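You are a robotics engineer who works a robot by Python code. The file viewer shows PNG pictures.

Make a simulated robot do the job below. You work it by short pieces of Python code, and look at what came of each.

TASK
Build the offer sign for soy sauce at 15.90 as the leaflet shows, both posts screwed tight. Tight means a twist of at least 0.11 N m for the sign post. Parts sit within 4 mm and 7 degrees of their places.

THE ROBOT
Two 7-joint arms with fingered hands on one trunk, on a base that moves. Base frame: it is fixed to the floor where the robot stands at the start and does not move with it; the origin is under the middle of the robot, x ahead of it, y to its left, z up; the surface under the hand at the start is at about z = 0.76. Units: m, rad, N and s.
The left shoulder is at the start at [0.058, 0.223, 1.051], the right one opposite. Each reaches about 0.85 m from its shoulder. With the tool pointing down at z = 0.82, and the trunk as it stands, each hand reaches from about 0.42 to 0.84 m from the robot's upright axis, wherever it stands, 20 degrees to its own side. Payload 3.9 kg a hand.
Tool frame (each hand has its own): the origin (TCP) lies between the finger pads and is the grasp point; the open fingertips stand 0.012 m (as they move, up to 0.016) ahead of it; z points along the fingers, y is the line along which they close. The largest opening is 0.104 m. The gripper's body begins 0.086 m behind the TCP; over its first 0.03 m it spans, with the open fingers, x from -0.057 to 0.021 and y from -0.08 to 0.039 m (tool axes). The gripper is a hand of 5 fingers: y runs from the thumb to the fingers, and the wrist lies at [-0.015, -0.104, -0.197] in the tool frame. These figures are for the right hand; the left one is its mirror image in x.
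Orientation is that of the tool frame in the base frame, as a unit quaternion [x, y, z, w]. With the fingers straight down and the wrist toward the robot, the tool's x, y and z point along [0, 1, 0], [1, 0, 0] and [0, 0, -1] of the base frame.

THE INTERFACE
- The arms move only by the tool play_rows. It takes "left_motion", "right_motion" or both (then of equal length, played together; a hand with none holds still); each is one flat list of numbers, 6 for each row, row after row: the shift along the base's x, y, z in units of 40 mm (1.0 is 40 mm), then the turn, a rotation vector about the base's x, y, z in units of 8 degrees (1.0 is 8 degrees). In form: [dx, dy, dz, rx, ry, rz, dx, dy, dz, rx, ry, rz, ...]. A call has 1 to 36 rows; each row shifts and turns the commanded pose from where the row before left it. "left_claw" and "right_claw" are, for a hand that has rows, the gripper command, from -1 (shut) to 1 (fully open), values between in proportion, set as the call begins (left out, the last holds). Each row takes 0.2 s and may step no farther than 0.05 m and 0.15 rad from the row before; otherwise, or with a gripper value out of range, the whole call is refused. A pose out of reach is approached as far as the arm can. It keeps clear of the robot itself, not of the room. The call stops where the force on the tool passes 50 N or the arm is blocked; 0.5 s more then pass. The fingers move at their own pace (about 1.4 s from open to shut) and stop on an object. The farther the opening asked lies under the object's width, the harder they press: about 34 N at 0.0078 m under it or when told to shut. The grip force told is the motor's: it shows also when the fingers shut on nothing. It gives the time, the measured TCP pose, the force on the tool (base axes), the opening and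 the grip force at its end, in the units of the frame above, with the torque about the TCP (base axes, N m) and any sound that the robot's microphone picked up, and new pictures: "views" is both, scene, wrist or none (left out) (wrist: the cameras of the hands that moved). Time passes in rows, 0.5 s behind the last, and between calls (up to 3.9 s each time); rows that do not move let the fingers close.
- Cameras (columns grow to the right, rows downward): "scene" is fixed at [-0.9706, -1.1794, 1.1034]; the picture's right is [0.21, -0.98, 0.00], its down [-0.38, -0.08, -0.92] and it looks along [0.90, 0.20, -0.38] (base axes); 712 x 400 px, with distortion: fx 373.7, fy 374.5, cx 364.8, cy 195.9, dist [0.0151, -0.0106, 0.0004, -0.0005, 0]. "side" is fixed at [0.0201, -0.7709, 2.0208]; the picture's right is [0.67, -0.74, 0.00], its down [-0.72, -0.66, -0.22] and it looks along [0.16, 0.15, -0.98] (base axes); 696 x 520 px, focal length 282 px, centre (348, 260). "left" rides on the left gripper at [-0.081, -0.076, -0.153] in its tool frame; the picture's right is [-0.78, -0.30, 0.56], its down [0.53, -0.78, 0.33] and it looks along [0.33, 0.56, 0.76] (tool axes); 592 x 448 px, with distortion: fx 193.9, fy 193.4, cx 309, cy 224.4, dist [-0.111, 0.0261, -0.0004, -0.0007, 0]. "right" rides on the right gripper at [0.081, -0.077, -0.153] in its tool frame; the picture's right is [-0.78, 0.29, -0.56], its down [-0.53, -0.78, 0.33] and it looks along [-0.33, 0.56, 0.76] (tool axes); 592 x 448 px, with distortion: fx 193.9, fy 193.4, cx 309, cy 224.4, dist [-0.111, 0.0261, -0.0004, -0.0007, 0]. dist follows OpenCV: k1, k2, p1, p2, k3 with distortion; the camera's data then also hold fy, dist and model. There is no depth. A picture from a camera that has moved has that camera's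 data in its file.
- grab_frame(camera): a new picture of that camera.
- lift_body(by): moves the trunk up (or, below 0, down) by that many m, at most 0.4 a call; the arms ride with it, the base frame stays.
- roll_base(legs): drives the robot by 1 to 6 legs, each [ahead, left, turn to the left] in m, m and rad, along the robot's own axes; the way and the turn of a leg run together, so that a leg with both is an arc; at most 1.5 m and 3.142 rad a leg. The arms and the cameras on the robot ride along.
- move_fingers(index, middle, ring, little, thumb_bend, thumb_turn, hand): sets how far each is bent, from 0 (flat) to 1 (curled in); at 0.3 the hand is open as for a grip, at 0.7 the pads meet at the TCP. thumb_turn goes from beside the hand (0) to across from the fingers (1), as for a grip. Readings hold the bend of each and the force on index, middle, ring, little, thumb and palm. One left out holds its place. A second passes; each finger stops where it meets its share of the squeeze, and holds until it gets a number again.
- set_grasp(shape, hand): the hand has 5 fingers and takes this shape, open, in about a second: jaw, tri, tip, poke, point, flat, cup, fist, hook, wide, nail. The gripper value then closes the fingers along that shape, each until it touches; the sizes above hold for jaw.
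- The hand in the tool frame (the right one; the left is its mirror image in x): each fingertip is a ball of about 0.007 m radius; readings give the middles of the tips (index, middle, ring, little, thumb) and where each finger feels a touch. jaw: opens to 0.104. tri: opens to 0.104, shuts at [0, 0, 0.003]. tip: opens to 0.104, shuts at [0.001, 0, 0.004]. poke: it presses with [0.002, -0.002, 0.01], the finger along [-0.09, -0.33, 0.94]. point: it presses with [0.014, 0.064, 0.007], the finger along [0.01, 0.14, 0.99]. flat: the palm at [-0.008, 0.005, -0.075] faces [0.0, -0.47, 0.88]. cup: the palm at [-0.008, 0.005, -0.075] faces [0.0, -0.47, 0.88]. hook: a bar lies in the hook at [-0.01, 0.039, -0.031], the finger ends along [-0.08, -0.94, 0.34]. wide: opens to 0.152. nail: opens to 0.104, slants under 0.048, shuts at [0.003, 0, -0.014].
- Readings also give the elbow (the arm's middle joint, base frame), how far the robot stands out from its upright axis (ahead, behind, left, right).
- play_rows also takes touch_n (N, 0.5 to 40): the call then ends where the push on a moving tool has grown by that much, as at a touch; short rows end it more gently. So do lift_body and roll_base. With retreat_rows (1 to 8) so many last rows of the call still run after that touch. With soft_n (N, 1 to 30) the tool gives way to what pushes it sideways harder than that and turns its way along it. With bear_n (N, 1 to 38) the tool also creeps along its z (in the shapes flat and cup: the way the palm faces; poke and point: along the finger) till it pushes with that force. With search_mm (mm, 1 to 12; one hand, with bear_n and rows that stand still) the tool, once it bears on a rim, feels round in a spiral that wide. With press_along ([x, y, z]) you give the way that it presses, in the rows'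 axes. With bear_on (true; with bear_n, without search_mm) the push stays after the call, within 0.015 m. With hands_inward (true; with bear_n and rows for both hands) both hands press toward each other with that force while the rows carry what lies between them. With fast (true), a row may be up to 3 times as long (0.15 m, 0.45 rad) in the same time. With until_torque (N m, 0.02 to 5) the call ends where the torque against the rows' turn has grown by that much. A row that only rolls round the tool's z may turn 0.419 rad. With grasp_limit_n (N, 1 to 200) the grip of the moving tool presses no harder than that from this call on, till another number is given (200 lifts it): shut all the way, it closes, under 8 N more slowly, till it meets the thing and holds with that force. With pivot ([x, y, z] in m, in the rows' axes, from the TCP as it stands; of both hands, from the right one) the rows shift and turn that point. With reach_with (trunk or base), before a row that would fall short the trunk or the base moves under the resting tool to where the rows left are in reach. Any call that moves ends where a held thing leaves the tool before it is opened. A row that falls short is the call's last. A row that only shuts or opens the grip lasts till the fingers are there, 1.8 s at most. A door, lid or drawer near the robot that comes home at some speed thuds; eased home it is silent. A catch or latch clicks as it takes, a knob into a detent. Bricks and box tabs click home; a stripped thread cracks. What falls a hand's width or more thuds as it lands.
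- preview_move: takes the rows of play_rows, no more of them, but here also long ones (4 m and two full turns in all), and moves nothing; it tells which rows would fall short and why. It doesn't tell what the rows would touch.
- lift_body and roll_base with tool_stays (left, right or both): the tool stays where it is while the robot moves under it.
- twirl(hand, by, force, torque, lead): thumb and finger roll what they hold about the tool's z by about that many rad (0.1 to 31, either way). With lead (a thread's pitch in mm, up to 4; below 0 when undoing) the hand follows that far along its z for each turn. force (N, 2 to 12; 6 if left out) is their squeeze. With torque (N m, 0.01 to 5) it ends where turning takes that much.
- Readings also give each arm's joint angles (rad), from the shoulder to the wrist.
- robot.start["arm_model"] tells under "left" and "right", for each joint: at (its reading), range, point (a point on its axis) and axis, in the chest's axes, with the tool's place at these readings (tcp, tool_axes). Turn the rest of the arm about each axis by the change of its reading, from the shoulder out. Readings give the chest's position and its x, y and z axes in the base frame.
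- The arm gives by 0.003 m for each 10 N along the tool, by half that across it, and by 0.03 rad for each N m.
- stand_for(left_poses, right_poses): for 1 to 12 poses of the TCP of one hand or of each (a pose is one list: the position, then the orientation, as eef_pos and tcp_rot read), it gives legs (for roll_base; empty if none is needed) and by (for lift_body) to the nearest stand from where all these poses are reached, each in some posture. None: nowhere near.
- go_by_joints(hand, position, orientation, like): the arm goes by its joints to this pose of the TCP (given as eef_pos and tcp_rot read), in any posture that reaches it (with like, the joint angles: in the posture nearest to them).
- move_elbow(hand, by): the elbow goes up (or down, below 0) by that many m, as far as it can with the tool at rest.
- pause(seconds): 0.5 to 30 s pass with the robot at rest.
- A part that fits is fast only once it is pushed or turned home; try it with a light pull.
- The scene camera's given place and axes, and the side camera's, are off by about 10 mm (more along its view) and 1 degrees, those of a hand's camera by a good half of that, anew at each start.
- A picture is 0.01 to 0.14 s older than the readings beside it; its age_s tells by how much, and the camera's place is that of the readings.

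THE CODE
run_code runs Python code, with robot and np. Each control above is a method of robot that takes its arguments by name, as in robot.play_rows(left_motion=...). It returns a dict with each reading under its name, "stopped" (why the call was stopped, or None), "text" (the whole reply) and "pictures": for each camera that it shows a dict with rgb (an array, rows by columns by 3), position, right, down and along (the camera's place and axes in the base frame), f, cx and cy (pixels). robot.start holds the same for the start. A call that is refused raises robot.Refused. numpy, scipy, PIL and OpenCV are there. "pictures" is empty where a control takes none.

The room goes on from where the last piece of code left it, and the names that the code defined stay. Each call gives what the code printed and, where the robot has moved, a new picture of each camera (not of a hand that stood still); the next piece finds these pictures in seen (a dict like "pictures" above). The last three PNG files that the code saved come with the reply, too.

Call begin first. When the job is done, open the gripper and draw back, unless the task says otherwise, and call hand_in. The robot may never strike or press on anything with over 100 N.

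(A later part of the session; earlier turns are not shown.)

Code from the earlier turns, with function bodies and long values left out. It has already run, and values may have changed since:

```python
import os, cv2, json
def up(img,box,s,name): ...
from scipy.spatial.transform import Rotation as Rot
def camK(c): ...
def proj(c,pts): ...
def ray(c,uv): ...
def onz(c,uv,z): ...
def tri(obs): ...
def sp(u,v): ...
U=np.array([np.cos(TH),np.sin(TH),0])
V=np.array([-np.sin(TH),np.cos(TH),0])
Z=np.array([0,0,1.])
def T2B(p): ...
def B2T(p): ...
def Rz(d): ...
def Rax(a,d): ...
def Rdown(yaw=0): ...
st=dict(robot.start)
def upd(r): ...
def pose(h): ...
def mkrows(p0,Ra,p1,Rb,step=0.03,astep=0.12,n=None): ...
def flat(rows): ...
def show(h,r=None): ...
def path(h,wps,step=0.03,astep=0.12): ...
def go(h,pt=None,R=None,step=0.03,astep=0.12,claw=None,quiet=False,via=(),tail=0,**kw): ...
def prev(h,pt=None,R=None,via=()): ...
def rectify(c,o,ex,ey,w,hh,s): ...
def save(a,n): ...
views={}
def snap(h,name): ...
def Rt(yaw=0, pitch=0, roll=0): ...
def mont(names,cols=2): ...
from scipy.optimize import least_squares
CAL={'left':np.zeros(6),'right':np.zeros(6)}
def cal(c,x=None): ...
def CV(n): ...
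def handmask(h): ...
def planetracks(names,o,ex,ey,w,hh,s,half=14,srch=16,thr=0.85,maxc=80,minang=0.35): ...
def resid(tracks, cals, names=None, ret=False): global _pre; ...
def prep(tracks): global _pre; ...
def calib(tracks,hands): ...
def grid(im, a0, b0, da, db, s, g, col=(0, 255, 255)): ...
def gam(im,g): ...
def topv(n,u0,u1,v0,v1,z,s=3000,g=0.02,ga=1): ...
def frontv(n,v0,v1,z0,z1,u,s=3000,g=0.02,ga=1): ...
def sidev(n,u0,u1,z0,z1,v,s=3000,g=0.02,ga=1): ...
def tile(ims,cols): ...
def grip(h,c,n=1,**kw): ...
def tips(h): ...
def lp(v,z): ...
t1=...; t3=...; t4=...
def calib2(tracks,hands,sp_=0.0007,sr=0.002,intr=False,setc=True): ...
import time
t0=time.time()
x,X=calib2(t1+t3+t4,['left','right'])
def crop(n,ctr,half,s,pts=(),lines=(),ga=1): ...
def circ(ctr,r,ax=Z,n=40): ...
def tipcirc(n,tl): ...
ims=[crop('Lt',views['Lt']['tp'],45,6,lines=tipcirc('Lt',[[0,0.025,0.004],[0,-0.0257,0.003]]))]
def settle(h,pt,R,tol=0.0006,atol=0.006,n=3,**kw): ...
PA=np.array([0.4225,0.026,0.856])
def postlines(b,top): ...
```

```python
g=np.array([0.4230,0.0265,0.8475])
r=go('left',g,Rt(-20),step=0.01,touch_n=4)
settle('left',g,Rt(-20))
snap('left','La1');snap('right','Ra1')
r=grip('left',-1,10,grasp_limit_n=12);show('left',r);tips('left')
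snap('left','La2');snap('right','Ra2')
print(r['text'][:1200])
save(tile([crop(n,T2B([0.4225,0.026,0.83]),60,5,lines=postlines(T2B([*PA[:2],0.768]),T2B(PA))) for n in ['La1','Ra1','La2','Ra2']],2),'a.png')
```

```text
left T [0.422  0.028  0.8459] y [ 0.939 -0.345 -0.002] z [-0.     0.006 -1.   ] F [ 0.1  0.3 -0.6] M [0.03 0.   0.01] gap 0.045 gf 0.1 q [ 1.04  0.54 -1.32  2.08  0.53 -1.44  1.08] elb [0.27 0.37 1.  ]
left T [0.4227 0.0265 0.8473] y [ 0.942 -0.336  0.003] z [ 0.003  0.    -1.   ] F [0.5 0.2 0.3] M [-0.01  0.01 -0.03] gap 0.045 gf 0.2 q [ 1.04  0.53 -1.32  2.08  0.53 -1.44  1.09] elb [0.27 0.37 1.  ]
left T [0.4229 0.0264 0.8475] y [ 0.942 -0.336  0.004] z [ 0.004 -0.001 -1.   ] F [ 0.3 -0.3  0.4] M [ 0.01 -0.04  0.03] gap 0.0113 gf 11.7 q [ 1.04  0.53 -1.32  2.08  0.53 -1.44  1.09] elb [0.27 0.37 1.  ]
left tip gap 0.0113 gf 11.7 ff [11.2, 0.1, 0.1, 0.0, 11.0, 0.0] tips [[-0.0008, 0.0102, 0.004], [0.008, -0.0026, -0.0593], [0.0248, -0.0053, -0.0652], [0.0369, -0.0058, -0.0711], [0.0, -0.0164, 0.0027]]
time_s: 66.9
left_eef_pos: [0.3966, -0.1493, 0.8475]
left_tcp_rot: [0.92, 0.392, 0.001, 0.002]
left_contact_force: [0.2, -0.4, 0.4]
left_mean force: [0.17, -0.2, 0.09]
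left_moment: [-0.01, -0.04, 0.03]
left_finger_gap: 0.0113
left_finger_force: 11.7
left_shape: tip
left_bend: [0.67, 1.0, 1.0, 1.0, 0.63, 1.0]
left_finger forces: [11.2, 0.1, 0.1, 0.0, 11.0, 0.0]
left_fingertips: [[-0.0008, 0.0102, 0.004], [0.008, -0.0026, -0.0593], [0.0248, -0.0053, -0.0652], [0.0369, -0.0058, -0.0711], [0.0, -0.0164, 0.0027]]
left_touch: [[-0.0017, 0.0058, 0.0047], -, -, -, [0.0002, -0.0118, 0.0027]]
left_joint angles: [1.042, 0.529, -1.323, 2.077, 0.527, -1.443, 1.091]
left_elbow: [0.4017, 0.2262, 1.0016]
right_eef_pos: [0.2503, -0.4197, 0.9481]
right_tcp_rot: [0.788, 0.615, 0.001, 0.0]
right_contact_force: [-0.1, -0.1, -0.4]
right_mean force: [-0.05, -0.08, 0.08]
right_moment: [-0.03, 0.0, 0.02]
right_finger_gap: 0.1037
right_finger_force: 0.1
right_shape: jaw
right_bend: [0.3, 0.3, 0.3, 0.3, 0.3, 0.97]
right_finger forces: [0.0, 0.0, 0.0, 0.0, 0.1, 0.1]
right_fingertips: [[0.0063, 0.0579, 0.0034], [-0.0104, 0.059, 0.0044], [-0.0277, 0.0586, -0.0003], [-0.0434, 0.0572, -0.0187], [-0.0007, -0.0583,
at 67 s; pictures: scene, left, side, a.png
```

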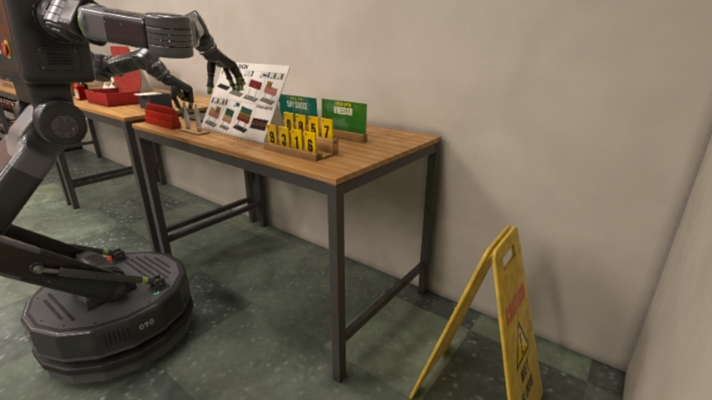

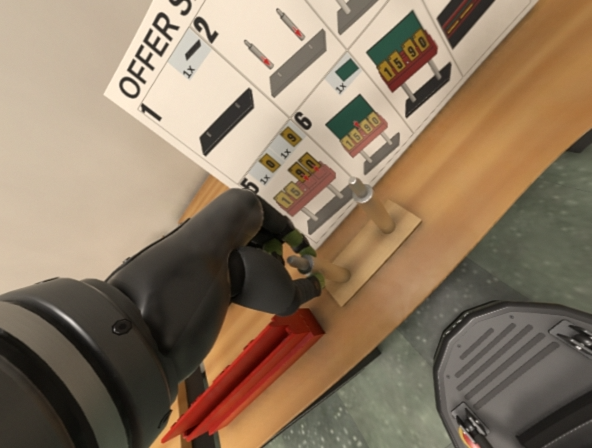

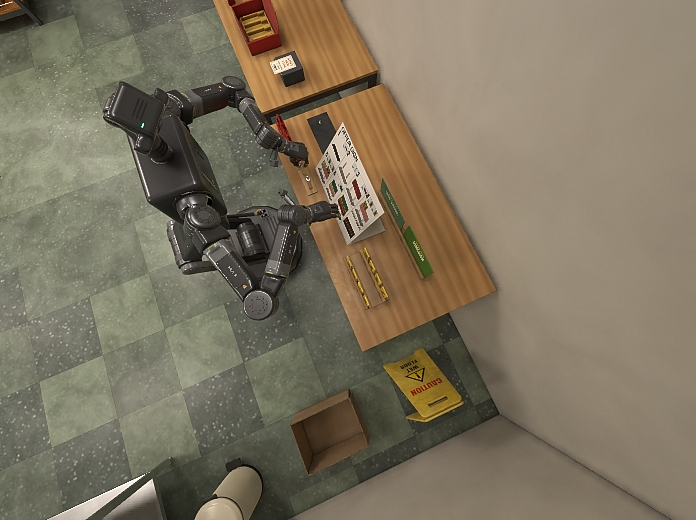

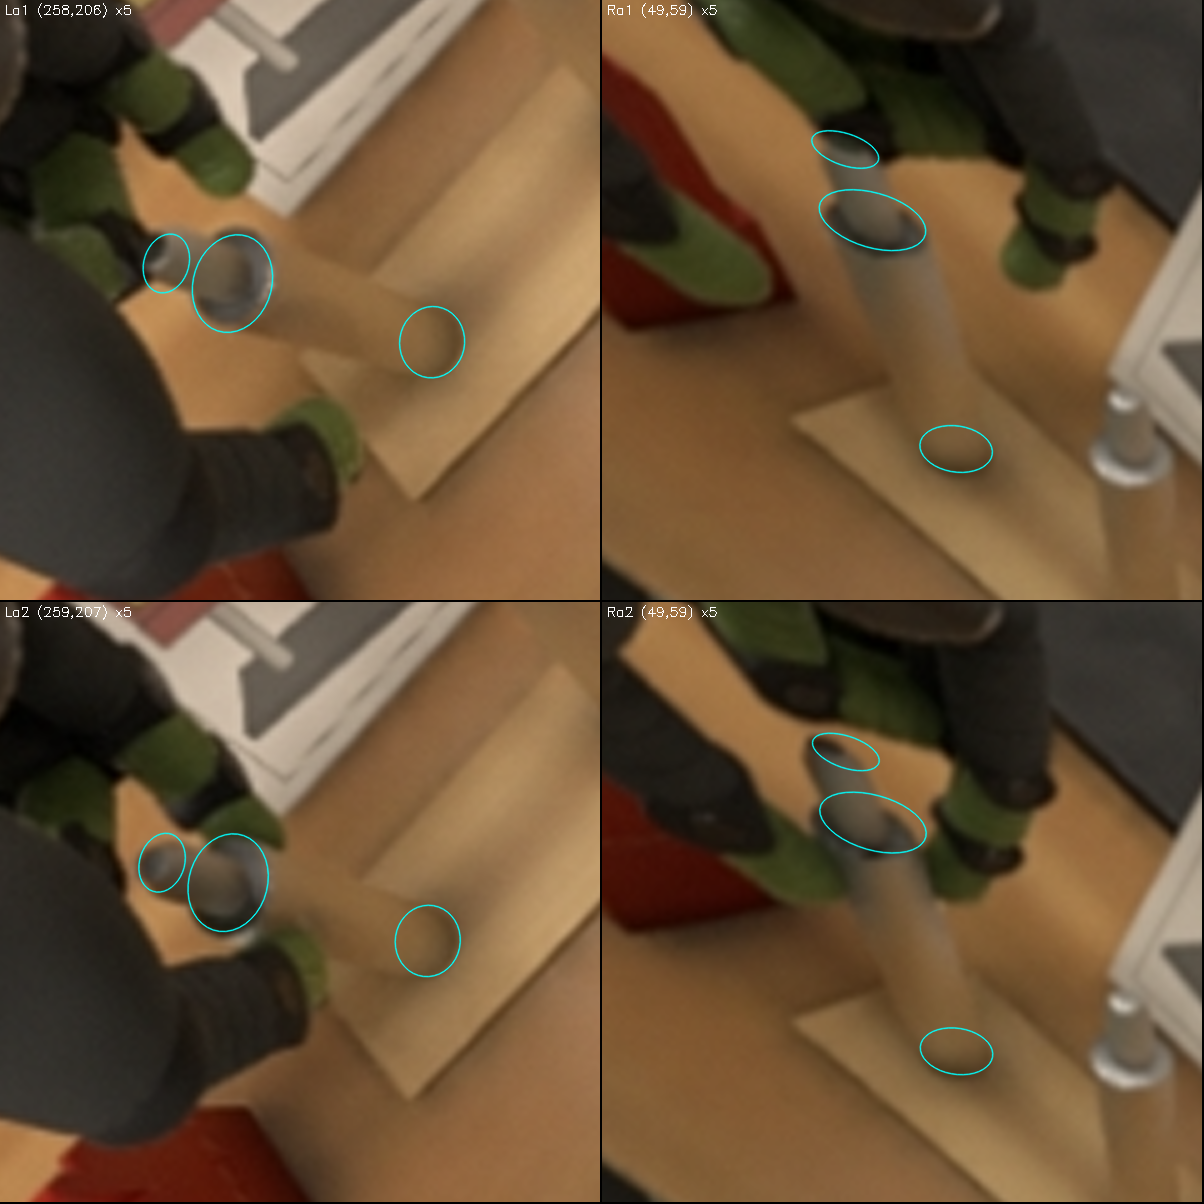

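```python
grip('left',-0.4,5);tips('left')
Rg=Rt(-20)
g=np.array([0.4228,0.0262,0.8475])+B2T(Rg@np.array([0.0005,0.0028,0]))
settle('left',g,Rg)
snap('left','La1');snap('right','Ra1')
r=grip('left',-1,10,grasp_limit_n=12);show('left',r);tips('left');print(st['left_touch'])
snap('left','La2');snap('right','Ra2')
save(tile([crop(n,T2B([0.4225,0.026,0.83]),50,6,lines=postlines(T2B([*PA[:2],0.768]),T2B(PA))) for n in ['La1','Ra1','La2','Ra2']],2),'a.png')
```

```text
left tip gap 0.0295 gf 0.1 ff [0.0, 0.0, 0.0, 0.1, 0.0, 0.0] tips [[0.0003, 0.0225, 0.005], [0.0076, -0.0039, -0.0484], [0.0249, -0.0073, -0.0552], [0.0358, -0.0086, -0.0617], [-0.0004, -0.0236, 0.0033]]
left T [0.426  0.0247 0.8463] y [ 0.937 -0.348  0.001] z [ 0.001  0.001 -1.   ] F [ 0.7 -1.2 -0.3] M [-0.    0.01 -0.01] gap 0.0295 gf 0.1 q [ 1.05  0.53 -1.33  2.06  0.54 -1.42  1.08] elb [0.28 0.37 1.  ]
left T [0.426  0.0248 0.8462] y [ 0.937 -0.348  0.001] z [ 0.001  0.001 -1.   ] F [-1.1 -0.6 -0.4] M [-0.02  0.02 -0.03] gap 0.0112 gf 11.8 q [ 1.06  0.53 -1.33  2.06  0.54 -1.42  1.08] elb [0.28 0.37 1.  ]
left tip gap 0.0112 gf 11.8 ff [11.7, 0.0, 0.0, 0.0, 12.0, 0.0] tips [[-0.0006, 0.0113, 0.0042], [0.0081, -0.0029, -0.0569], [0.025, -0.0036, -0.0668], [0.0378, -0.0051, -0.071], [0.0005, -0.0161, 0.0029]]
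[[-0.0007, 0.0059, 0.0037], None, None, None, [0.0, -0.0112, 0.0029]]
at 74 s; pictures: scene, side, a.png
```

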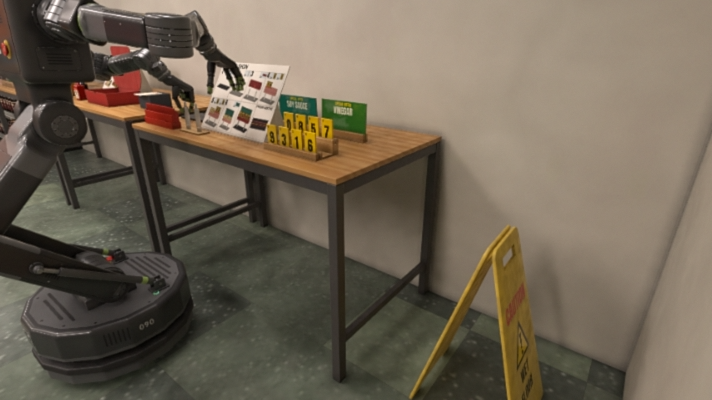

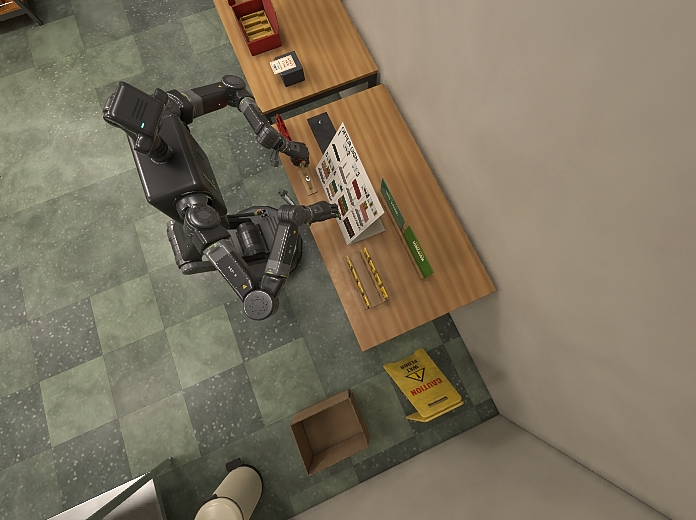

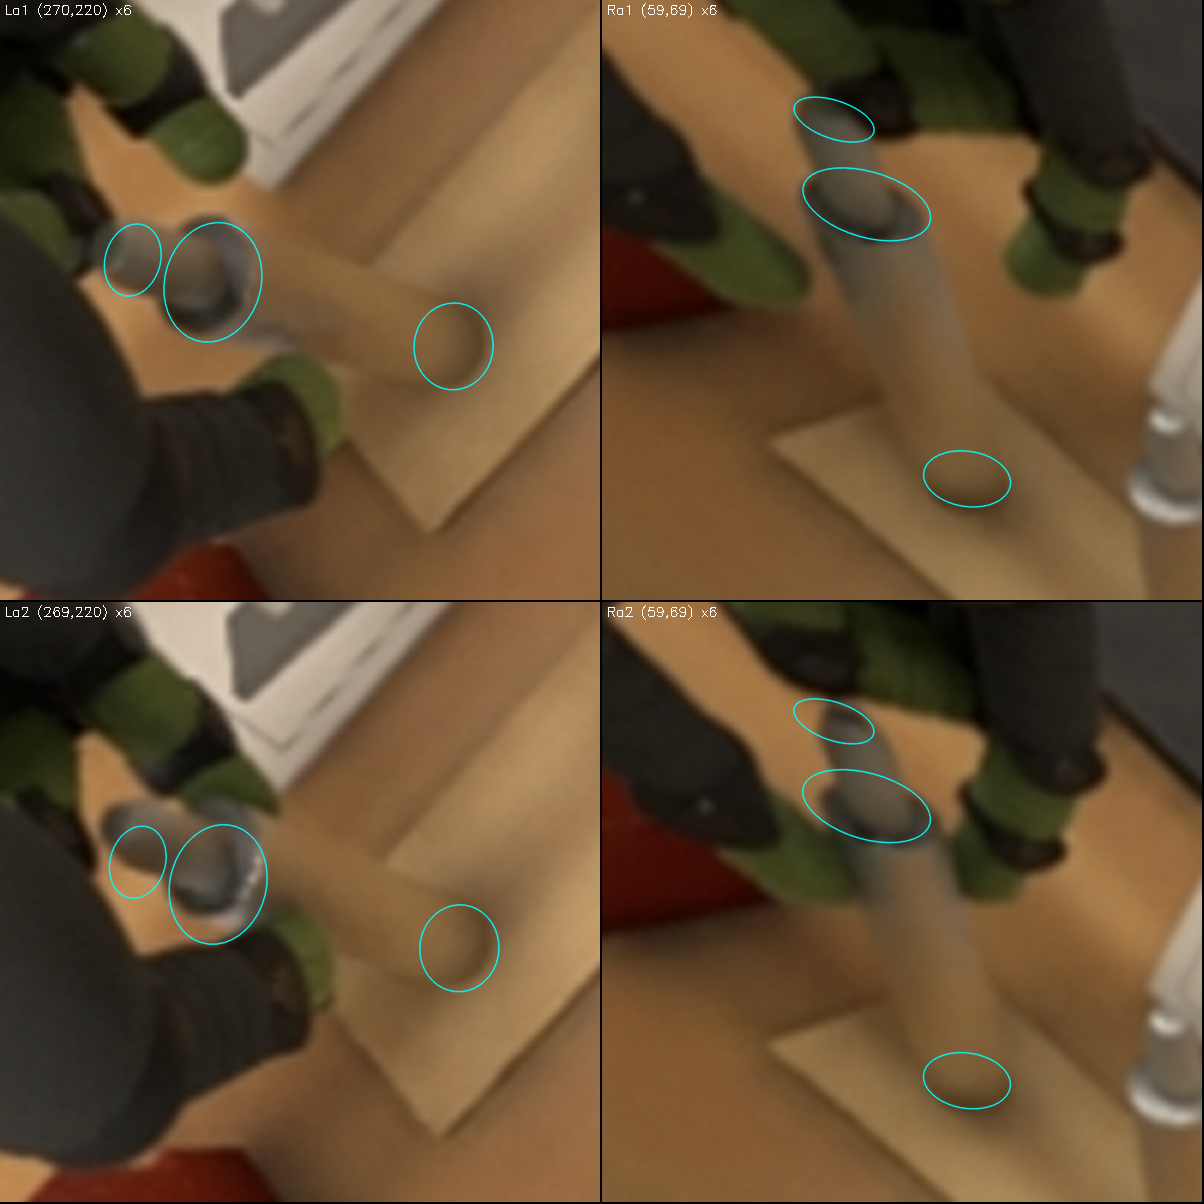

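```python
p=B2T(pose('left')[0])
r=go('left',p+[0,0,0.03],None,step=0.006,touch_n=8)
r=go('left',p+[0,0,0.07],None,step=0.015,tail=3);tips('left');print(st['left_touch'],st.get('left_mean force'))
snap('left','La3');snap('right','Ra3')
def heldpost(n,b,t):
    c=views[n];return postlines(c['tp']+c['tR']@np.array(b),c['tp']+c['tR']@np.array(t))
hl=heldpost('La3',[0,-0.0027,0.0785],[0,-0.0027,-0.0095])
save(tile([crop(n,hl[0].mean(0)+[0,0,0.05],60,5,lines=hl) for n in ['La3','Ra3']],2),'a.png')
```

```text
left T [0.4267 0.025  0.8775] y [ 0.937 -0.348  0.003] z [ 0.003  0.    -1.   ] F [-0.1 -0.1  0. ] M [-0.01 -0.03  0.01] gap 0.0109 gf 12.6 q [ 1.1   0.52 -1.29  2.1   0.6  -1.48  1.07] elb [0.28 0.37 1.02]
left T [0.4259 0.0235 0.9139] y [ 0.937 -0.348  0.003] z [ 0.003  0.    -1.   ] F [ 0.3 -0.5 -0.2] M [-0.02  0.01  0.02] gap 0.0109 gf 11.9 q [ 1.18  0.52 -1.25  2.12  0.7  -1.55  1.08] elb [0.29 0.37 1.03]
left tip gap 0.0109 gf 11.9 ff [11.8, 0.1, 0.0, 0.0, 11.6, 0.1] tips [[-0.0008, 0.0099, 0.0035], [0.0081, -0.0029, -0.0569], [0.025, -0.0036, -0.0668], [0.0378, -0.0051, -0.071], [-0.0018, -0.0166, 0.0036]]
[[-0.0007, 0.0064, 0.0047], None, None, None, [-0.0014, -0.0113, 0.0032]] [0.4, 0.12, -0.54]
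at 77 s; pictures: scene, left, side, a.png
```

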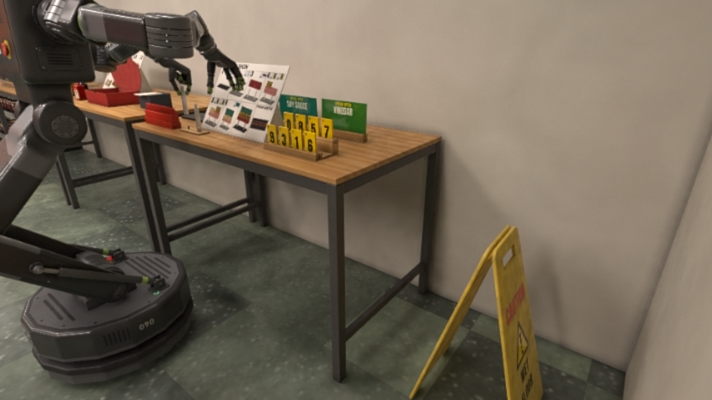

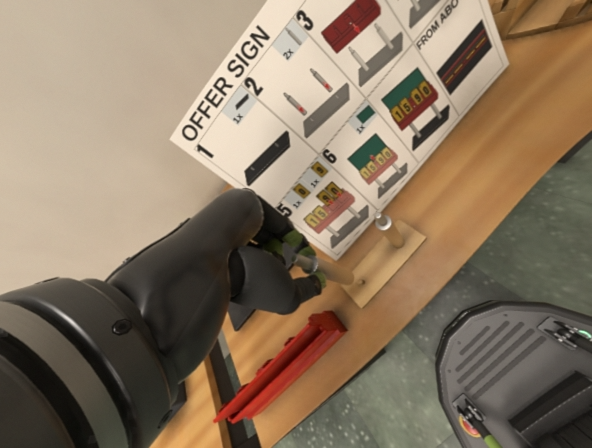

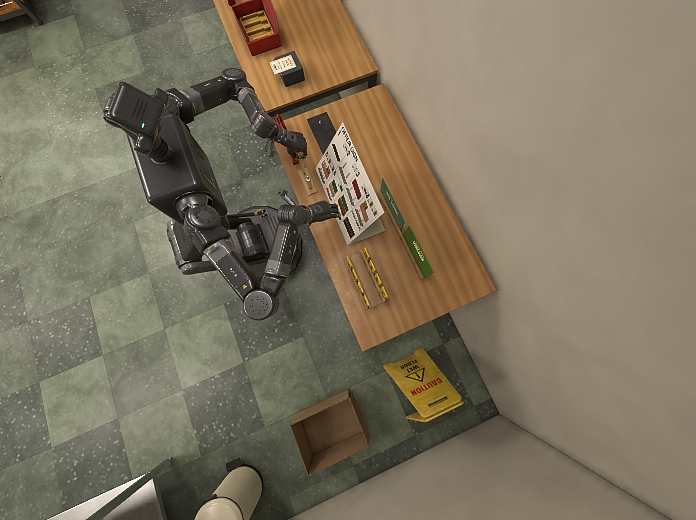

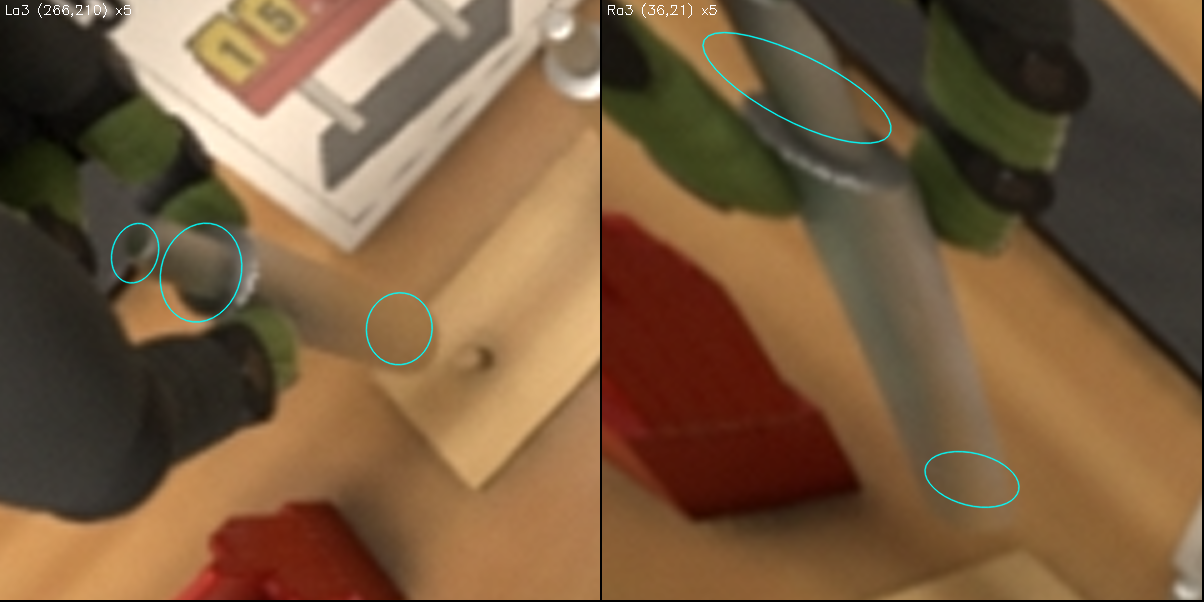

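```python
r=upd(robot.pause(seconds=1.0));tips('left');print(st['left_touch'],st.get('left_mean force'),st['time_s'])
snap('left','La4');snap('right','Ra4')
hl=heldpost('La4',[0,-0.0047,0.0855],[0,-0.0027,-0.003])
save(tile([crop(n,hl[0].mean(0)+[0,0,0.05],60,5,lines=hl) for n in ['La3','Ra3','La4','Ra4']],2),'a.png')
```

```text
left tip gap 0.0123 gf 11.6 ff [12.1, 0.1, 0.0, 0.0, 12.0, 0.1] tips [[-0.0029, 0.0107, 0.0037], [0.0081, -0.0029, -0.0569], [0.025, -0.0036, -0.0668], [0.0378, -0.0051, -0.071], [-0.003, -0.0166, 0.0018]]
[[-0.002, 0.0073, 0.0037], None, None, None, [-0.0025, -0.0109, 0.0037]] [-0.05, -0.3, -0.52] 77.9
at 78 s; pictures: scene, side, a.png
```

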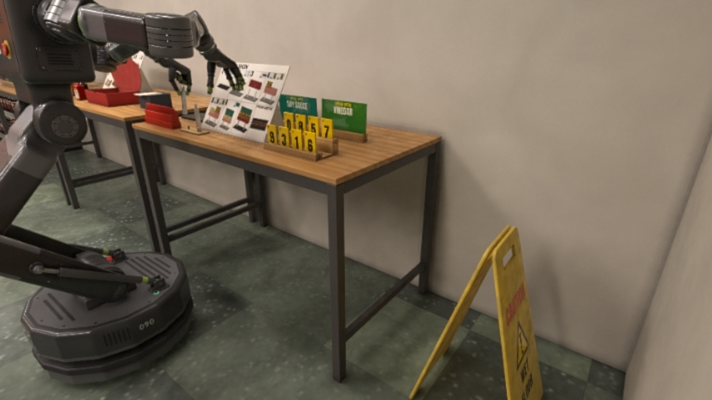

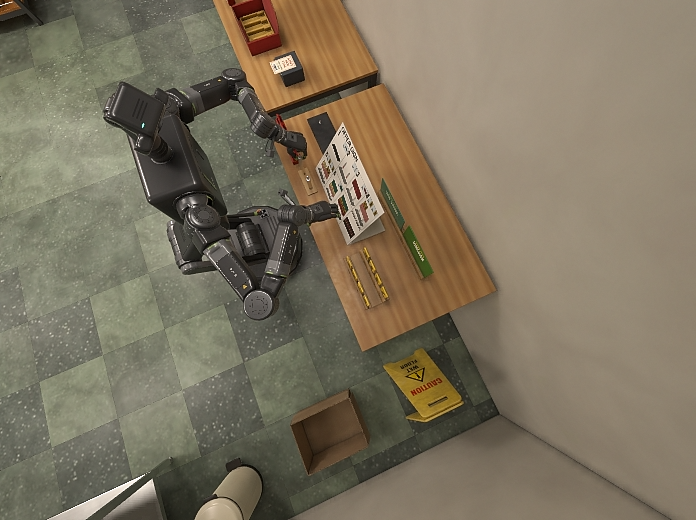

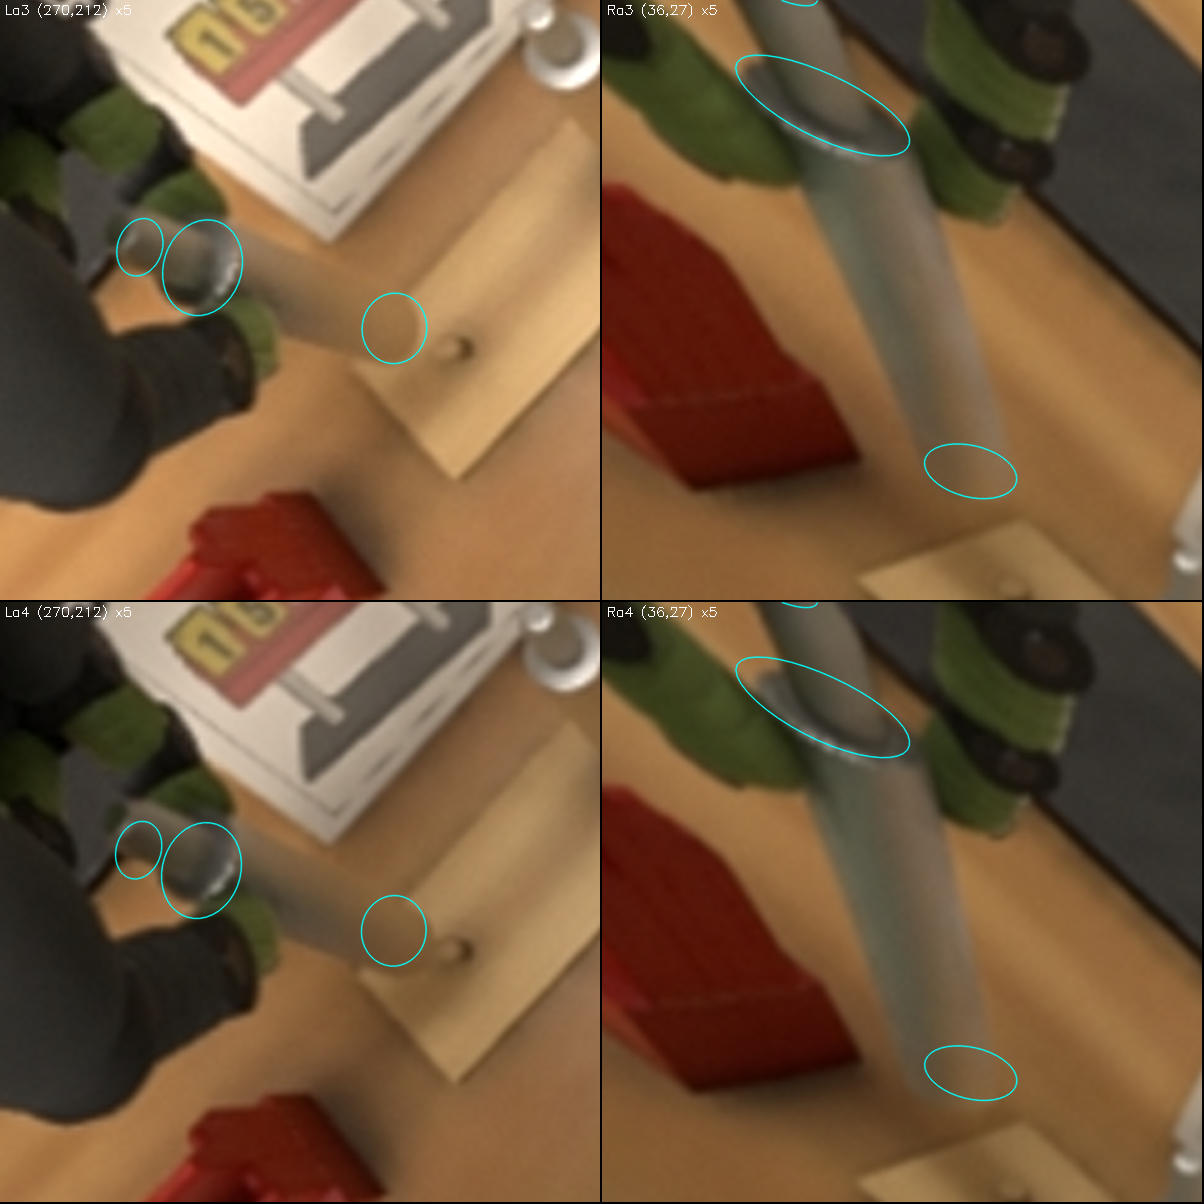

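```python
def enh(im):
    f=im.astype(np.float32);m=f.reshape(-1,3).mean(0);s=f.reshape(-1,3).std(0)
    lab=cv2.cvtColor(im,cv2.COLOR_RGB2LAB).astype(np.float32);m=lab.reshape(-1,3).mean(0);lab=(lab-m)*[2.2,3,3]+[140,128,128]
    return cv2.cvtColor(np.clip(lab,0,255).astype(np.uint8),cv2.COLOR_LAB2RGB)
def ecrop(n,ctr,half,s,lines=(),pts=()):
    c=CV(n);uv=proj(c,ctr)[0];x0,y0=int(uv[0])-half,int(uv[1])-half
    im=enh(cv2.warpAffine(c['rgb'],np.array([[s,0,-x0*s],[0,s,-y0*s]],float),(2*half*s,2*half*s),flags=cv2.INTER_CUBIC,borderMode=cv2.BORDER_REPLICATE))
    for l in lines:
        q=(proj(c,np.array(l))-[x0,y0])*s;cv2.polylines(im,[np.round(q*16).astype(np.int32)],False,(0,255,0),1,cv2.LINE_AA,4)
    for p in pts:
        q=(proj(c,p)[0]-[x0,y0])*s;cv2.drawMarker(im,(int(round(q[0])),int(round(q[1]))),(0,255,0),cv2.MARKER_CROSS,9,1)
    cv2.putText(im,'%s (%d,%d) x%d'%(n,x0,y0,s),(4,14),0,0.45,(255,255,255),1)
    return im
hl=heldpost('La4',[0,-0.009,0.0865],[-0.002,-0.002,-0.002])
peg=[circ(T2B([0.4225,0.026,z]),0.0025) for z in (0.768,0.778)]
save(tile([ecrop(n,hl[0].mean(0),30,10,lines=hl+peg) for n in ['La4','Ra4']],2),'a.png')
```

```text
at 78 s; pictures: a.png
```

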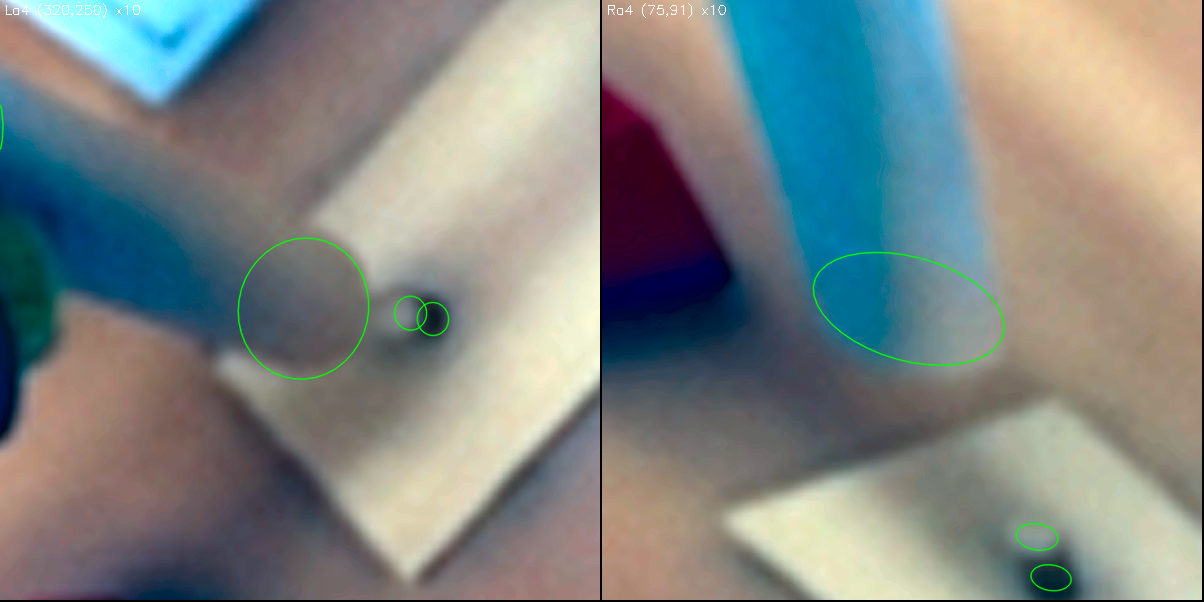

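```python
def align(Rg,ax_tool):
    a=Rg@(np.asarray(ax_tool,float)/np.linalg.norm(ax_tool));c=np.cross(a,-Z);s=np.linalg.norm(c)
    return Rot.from_rotvec(c/max(s,1e-9)*np.arcsin(s)).as_matrix()@Rg
bt=np.array([0,-0.009,0.088]);tp_=np.array([-0.001,-0.002,-0.002])
R1=align(pose('left')[1],bt-tp_)
tgt=np.array([0.4226,0.0262,0.784])-B2T(R1@bt)
r=go('left',tgt,R1,step=0.02);tips('left');print(st['left_touch'],st['time_s'])
snap('left','La5');snap('right','Ra5')
r=go('left',tgt-[0,0,0.019],R1,step=0.005,touch_n=3);tips('left');print(st['left_touch'],st['time_s'])
snap('left','La6');snap('right','Ra6')
zb=B2T(pose('left')[0]+pose('left')[1]@bt)[2];print('foot z',zb)
if zb<0.772:
    grip('left',-0.2,4);tips('left')
snap('left','La7');snap('right','Ra7')
pl=postlines(T2B([*PA[:2],0.768]),T2B(PA))
save(tile([crop(n,T2B([0.4225,0.026,0.83]),55,4,lines=pl) for n in ['La5','La6','La7','Ra5','Ra6','Ra7']],3),'a.png')
```

```text
left T [0.4244 0.0278 0.8741] y [ 0.935 -0.347  0.074] z [ 0.066 -0.035 -0.997] F [-0.6 -0.4 -0.4] M [-0.    0.01  0.  ] gap 0.0123 gf 11.8 q [ 1.07  0.56 -1.3   2.15  0.51 -1.44  1.1 ] elb [0.27 0.38 1.01]
left tip gap 0.0123 gf 11.8 ff [12.0, 0.0, 0.0, 0.0, 12.0, 0.0] tips [[-0.0029, 0.0107, 0.0037], [0.0081, -0.0029, -0.0569], [0.025, -0.0036, -0.0668], [0.0378, -0.0051, -0.071], [-0.003, -0.0166, 0.0018]]
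[[-0.0018, 0.0063, 0.0042], None, None, None, [-0.0021, -0.0108, 0.0033]] 79.0
left T [0.4232 0.0271 0.8676] y [ 0.935 -0.347  0.074] z [ 0.066 -0.035 -0.997] F [-0.3  0.5  0.7] M [ 0.03  0.05 -0.03] gap 0.0112 gf 11.8 q [ 1.05  0.56 -1.31  2.14  0.49 -1.43  1.1 ] elb [0.27 0.38 1.01]
  STOPPED: stopped in row 4 (left hand): the force on the tool changed by as much as was asked; the commanded pose now lies on the row's line, as far along as the tool got
left tip gap 0.0112 gf 11.8 ff [11.4, 0.1, 0.0, 0.1, 11.6, 0.1] tips [[-0.0017, 0.0104, 0.0051], [0.0081, -0.0029, -0.0569], [0.025, -0.0036, -0.0668], [0.0378, -0.0051, -0.071], [-0.003, -0.0161, 0.0034]]
[[-0.0011, 0.0071, 0.004], None, None, None, [-0.0032, -0.011, 0.003]] 80.3
foot z 0.7791789604148426
at 80 s; pictures: scene, left, side, a.png
```

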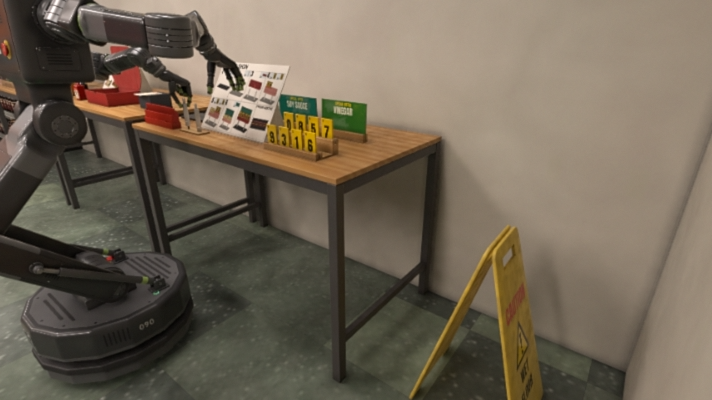

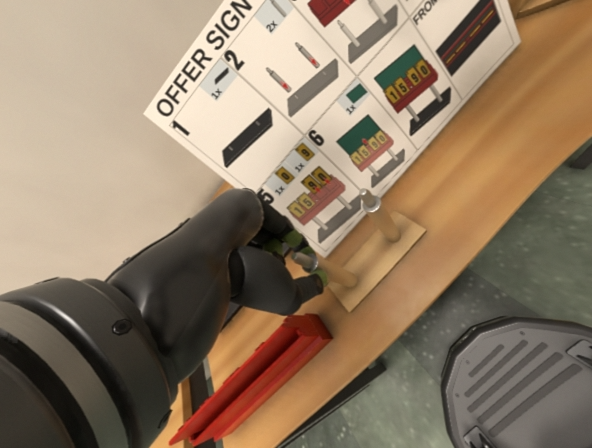

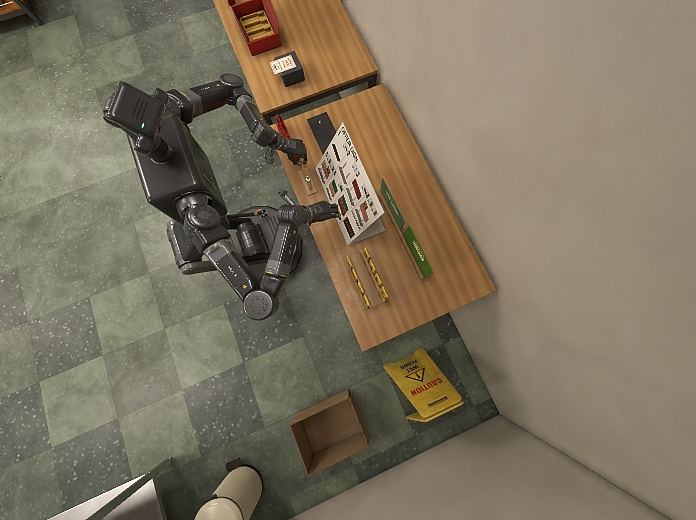

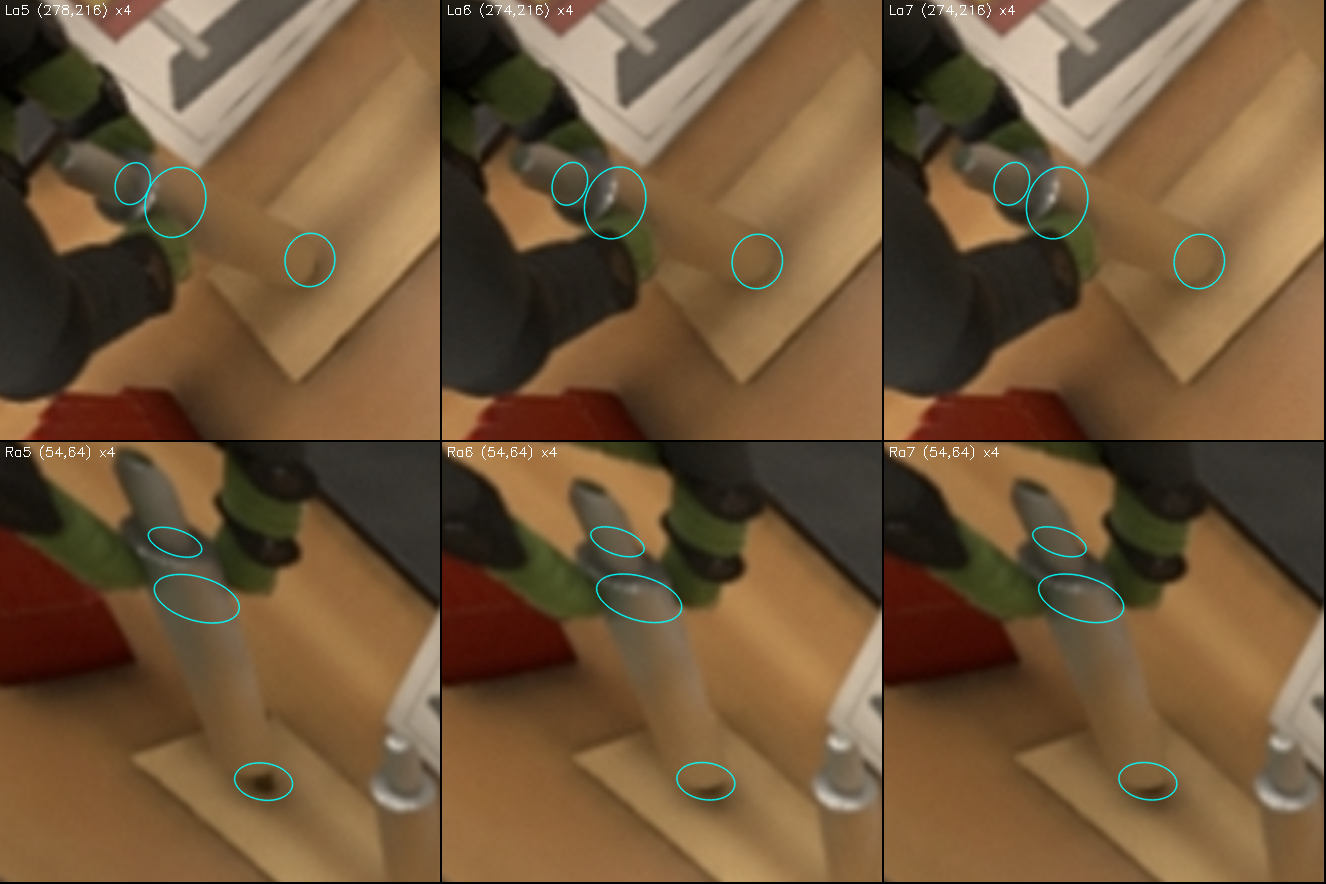

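```python
ft=T2B([0.4225,0.026,0.777])
save(tile([ecrop(n,ft,25,10,lines=[circ(ft+[0,0,dz],0.009)]+peg) for n,dz in [('La5',0.008),('Ra5',0.008),('La7',0),('Ra7',0)]],2),'a.png')
save(tile([crop(n,T2B([0.4225,0.026,0.865]),30,9,lines=postlines(ft,ft+[0,0,0.088])) for n in ['La7','Ra7']],2),'b.png')
```

```text
at 80 s; pictures: a.png, b.png
```

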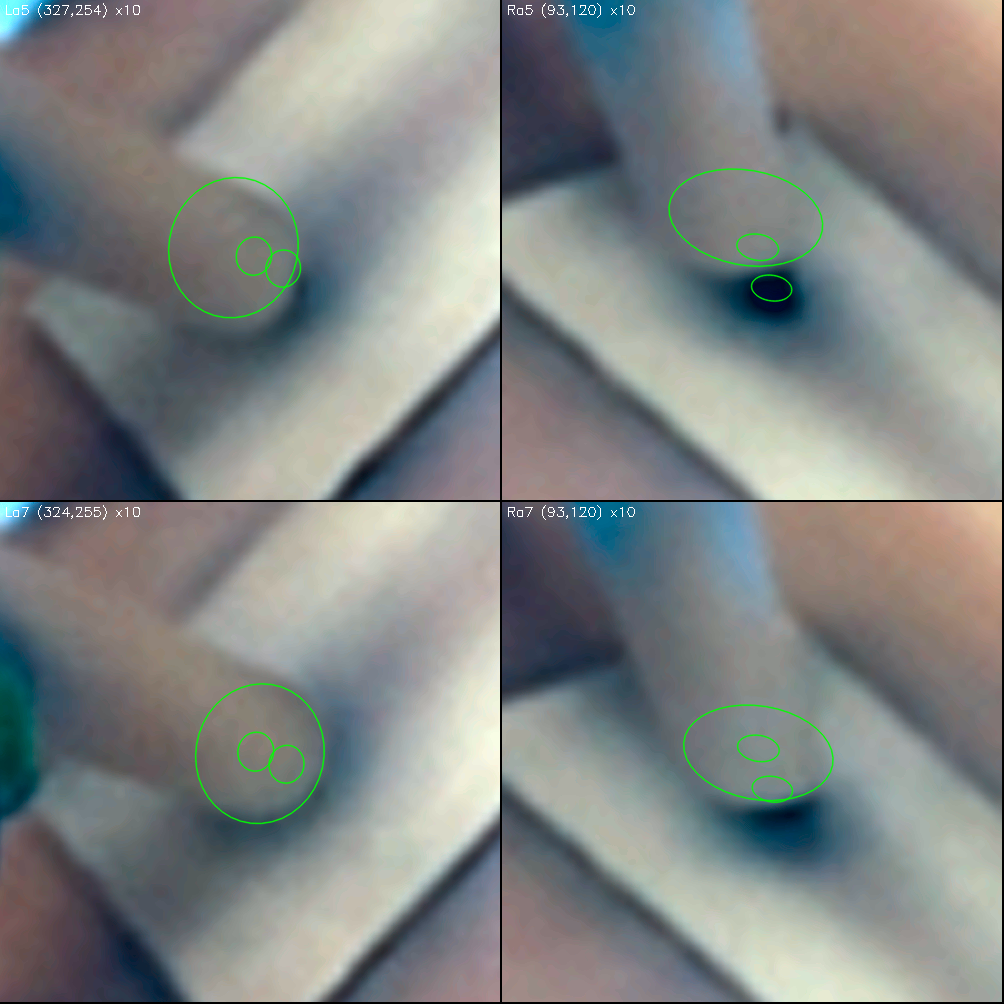

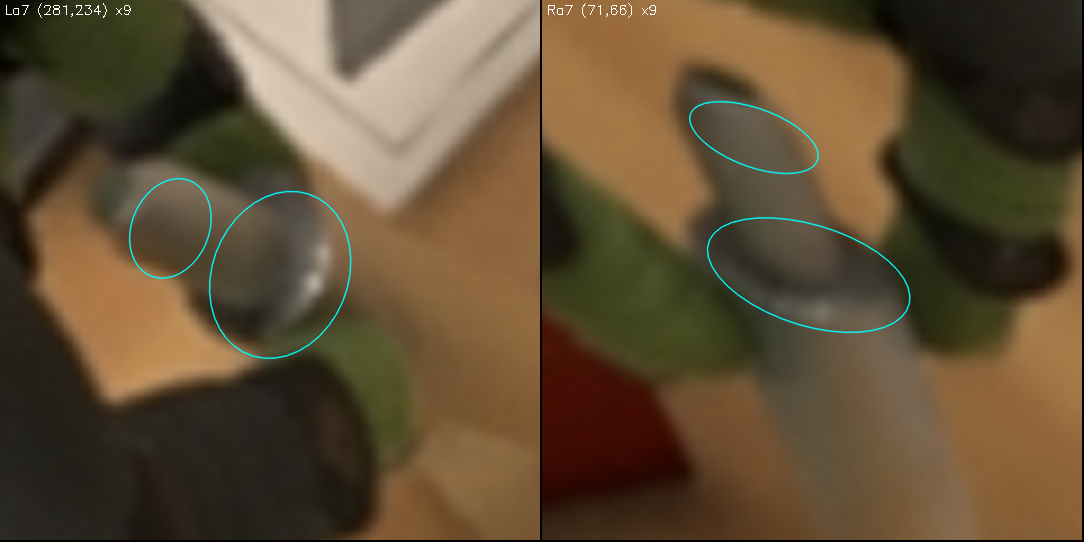

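```python
p=B2T(pose('left')[0])
r=go('left',p+[-0.0003,-0.002,0],None)
p=B2T(pose('left')[0])
r=go('left',p+[0,0,-0.013],None,step=0.003,touch_n=5);tips('left');print(st['left_touch'],st['time_s'])
snap('left','La8');snap('right','Ra8')
save(tile([crop(n,T2B([0.4225,0.026,0.83]),55,5,lines=pl) for n in ['La8','Ra8']],2),'a.png')
```

```text
left T [0.4244 0.0239 0.867 ] y [ 0.934 -0.348  0.081] z [ 0.071 -0.042 -0.997] F [-0.7  0.3  1.7] M [-0.01  0.02  0.  ] gap 0.0103 gf 11.9 q [ 1.05  0.56 -1.31  2.14  0.48 -1.42  1.11] elb [0.27 0.38 1.  ]
left T [0.4247 0.0255 0.8666] y [ 0.934 -0.348  0.082] z [ 0.071 -0.044 -0.997] F [-0.1 -0.1  2.2] M [ 0.02  0.05 -0.02] gap 0.0098 gf 12.2 q [ 1.04  0.56 -1.31  2.14  0.48 -1.42  1.1 ] elb [0.27 0.38 1.  ]
  STOPPED: stopped in row 3 (left hand): the force on the tool changed by as much as was asked; the commanded pose now lies on the row's line, as far along as the tool got
left tip gap 0.0098 gf 12.2 ff [11.7, 0.1, 0.0, 0.1, 11.9, 0.0] tips [[-0.0014, 0.0109, 0.0036], [0.0081, -0.0029, -0.0569], [0.025, -0.0036, -0.0668], [0.0378, -0.0051, -0.071], [-0.0013, -0.0159, 0.0033]]
[[-0.0011, 0.0067, 0.0039], None, None, None, [-0.0011, -0.0105, 0.0026]] 82.2
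at 82 s; pictures: scene, side, a.png
```

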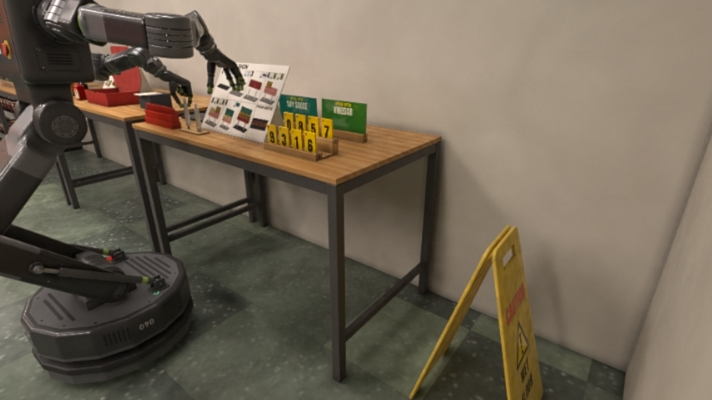

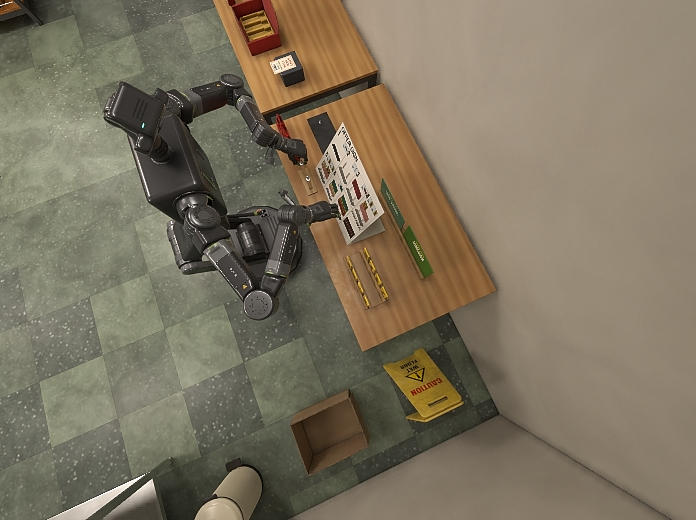

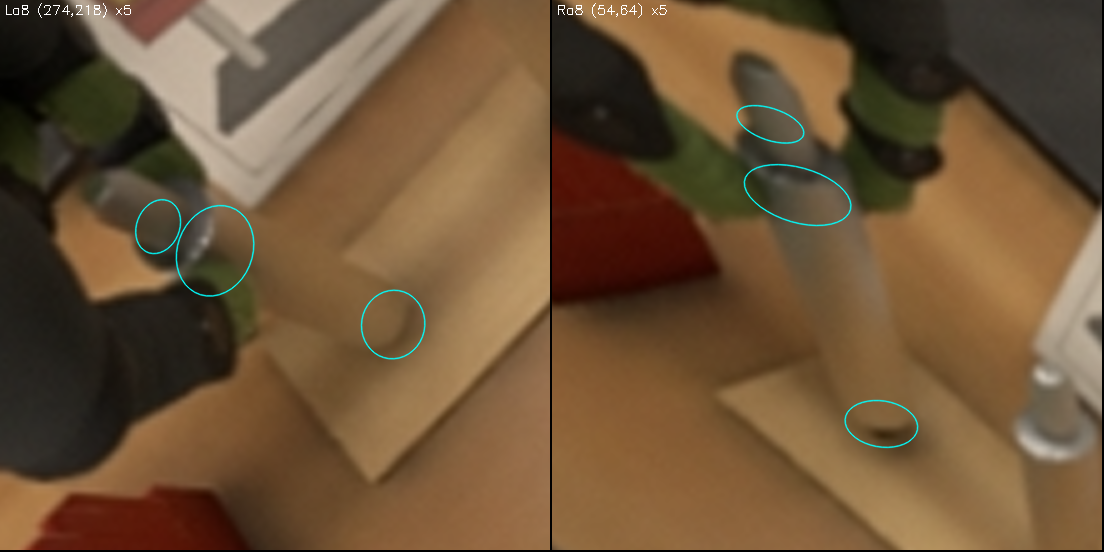

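```python
def etop(n,ctr,half,s=12000,rings=(0.009,)):
    im=enh(rectify(CV(n),T2B([ctr[0]+half,ctr[1]+half,ctr[2]]),-V,-U,2*half,2*half,s))
    c=int(half*s)
    for r_ in rings: cv2.circle(im,(c,c),int(r_*s),(0,255,0),1,cv2.LINE_AA)
    cv2.drawMarker(im,(c,c),(0,255,0),cv2.MARKER_CROSS,9,1)
    cv2.putText(im,n+' z%.3f'%ctr[2],(4,14),0,0.45,(255,255,255),1);return im
save(tile([etop(n,[0.4225,0.026,z],0.018) for n,z in [('La1',0.768),('La4',0.778),('La8',0.778),('Ra1',0.768),('Ra4',0.778),('Ra8',0.778)]],3),'a.png')
```

```text
at 82 s; pictures: a.png
```

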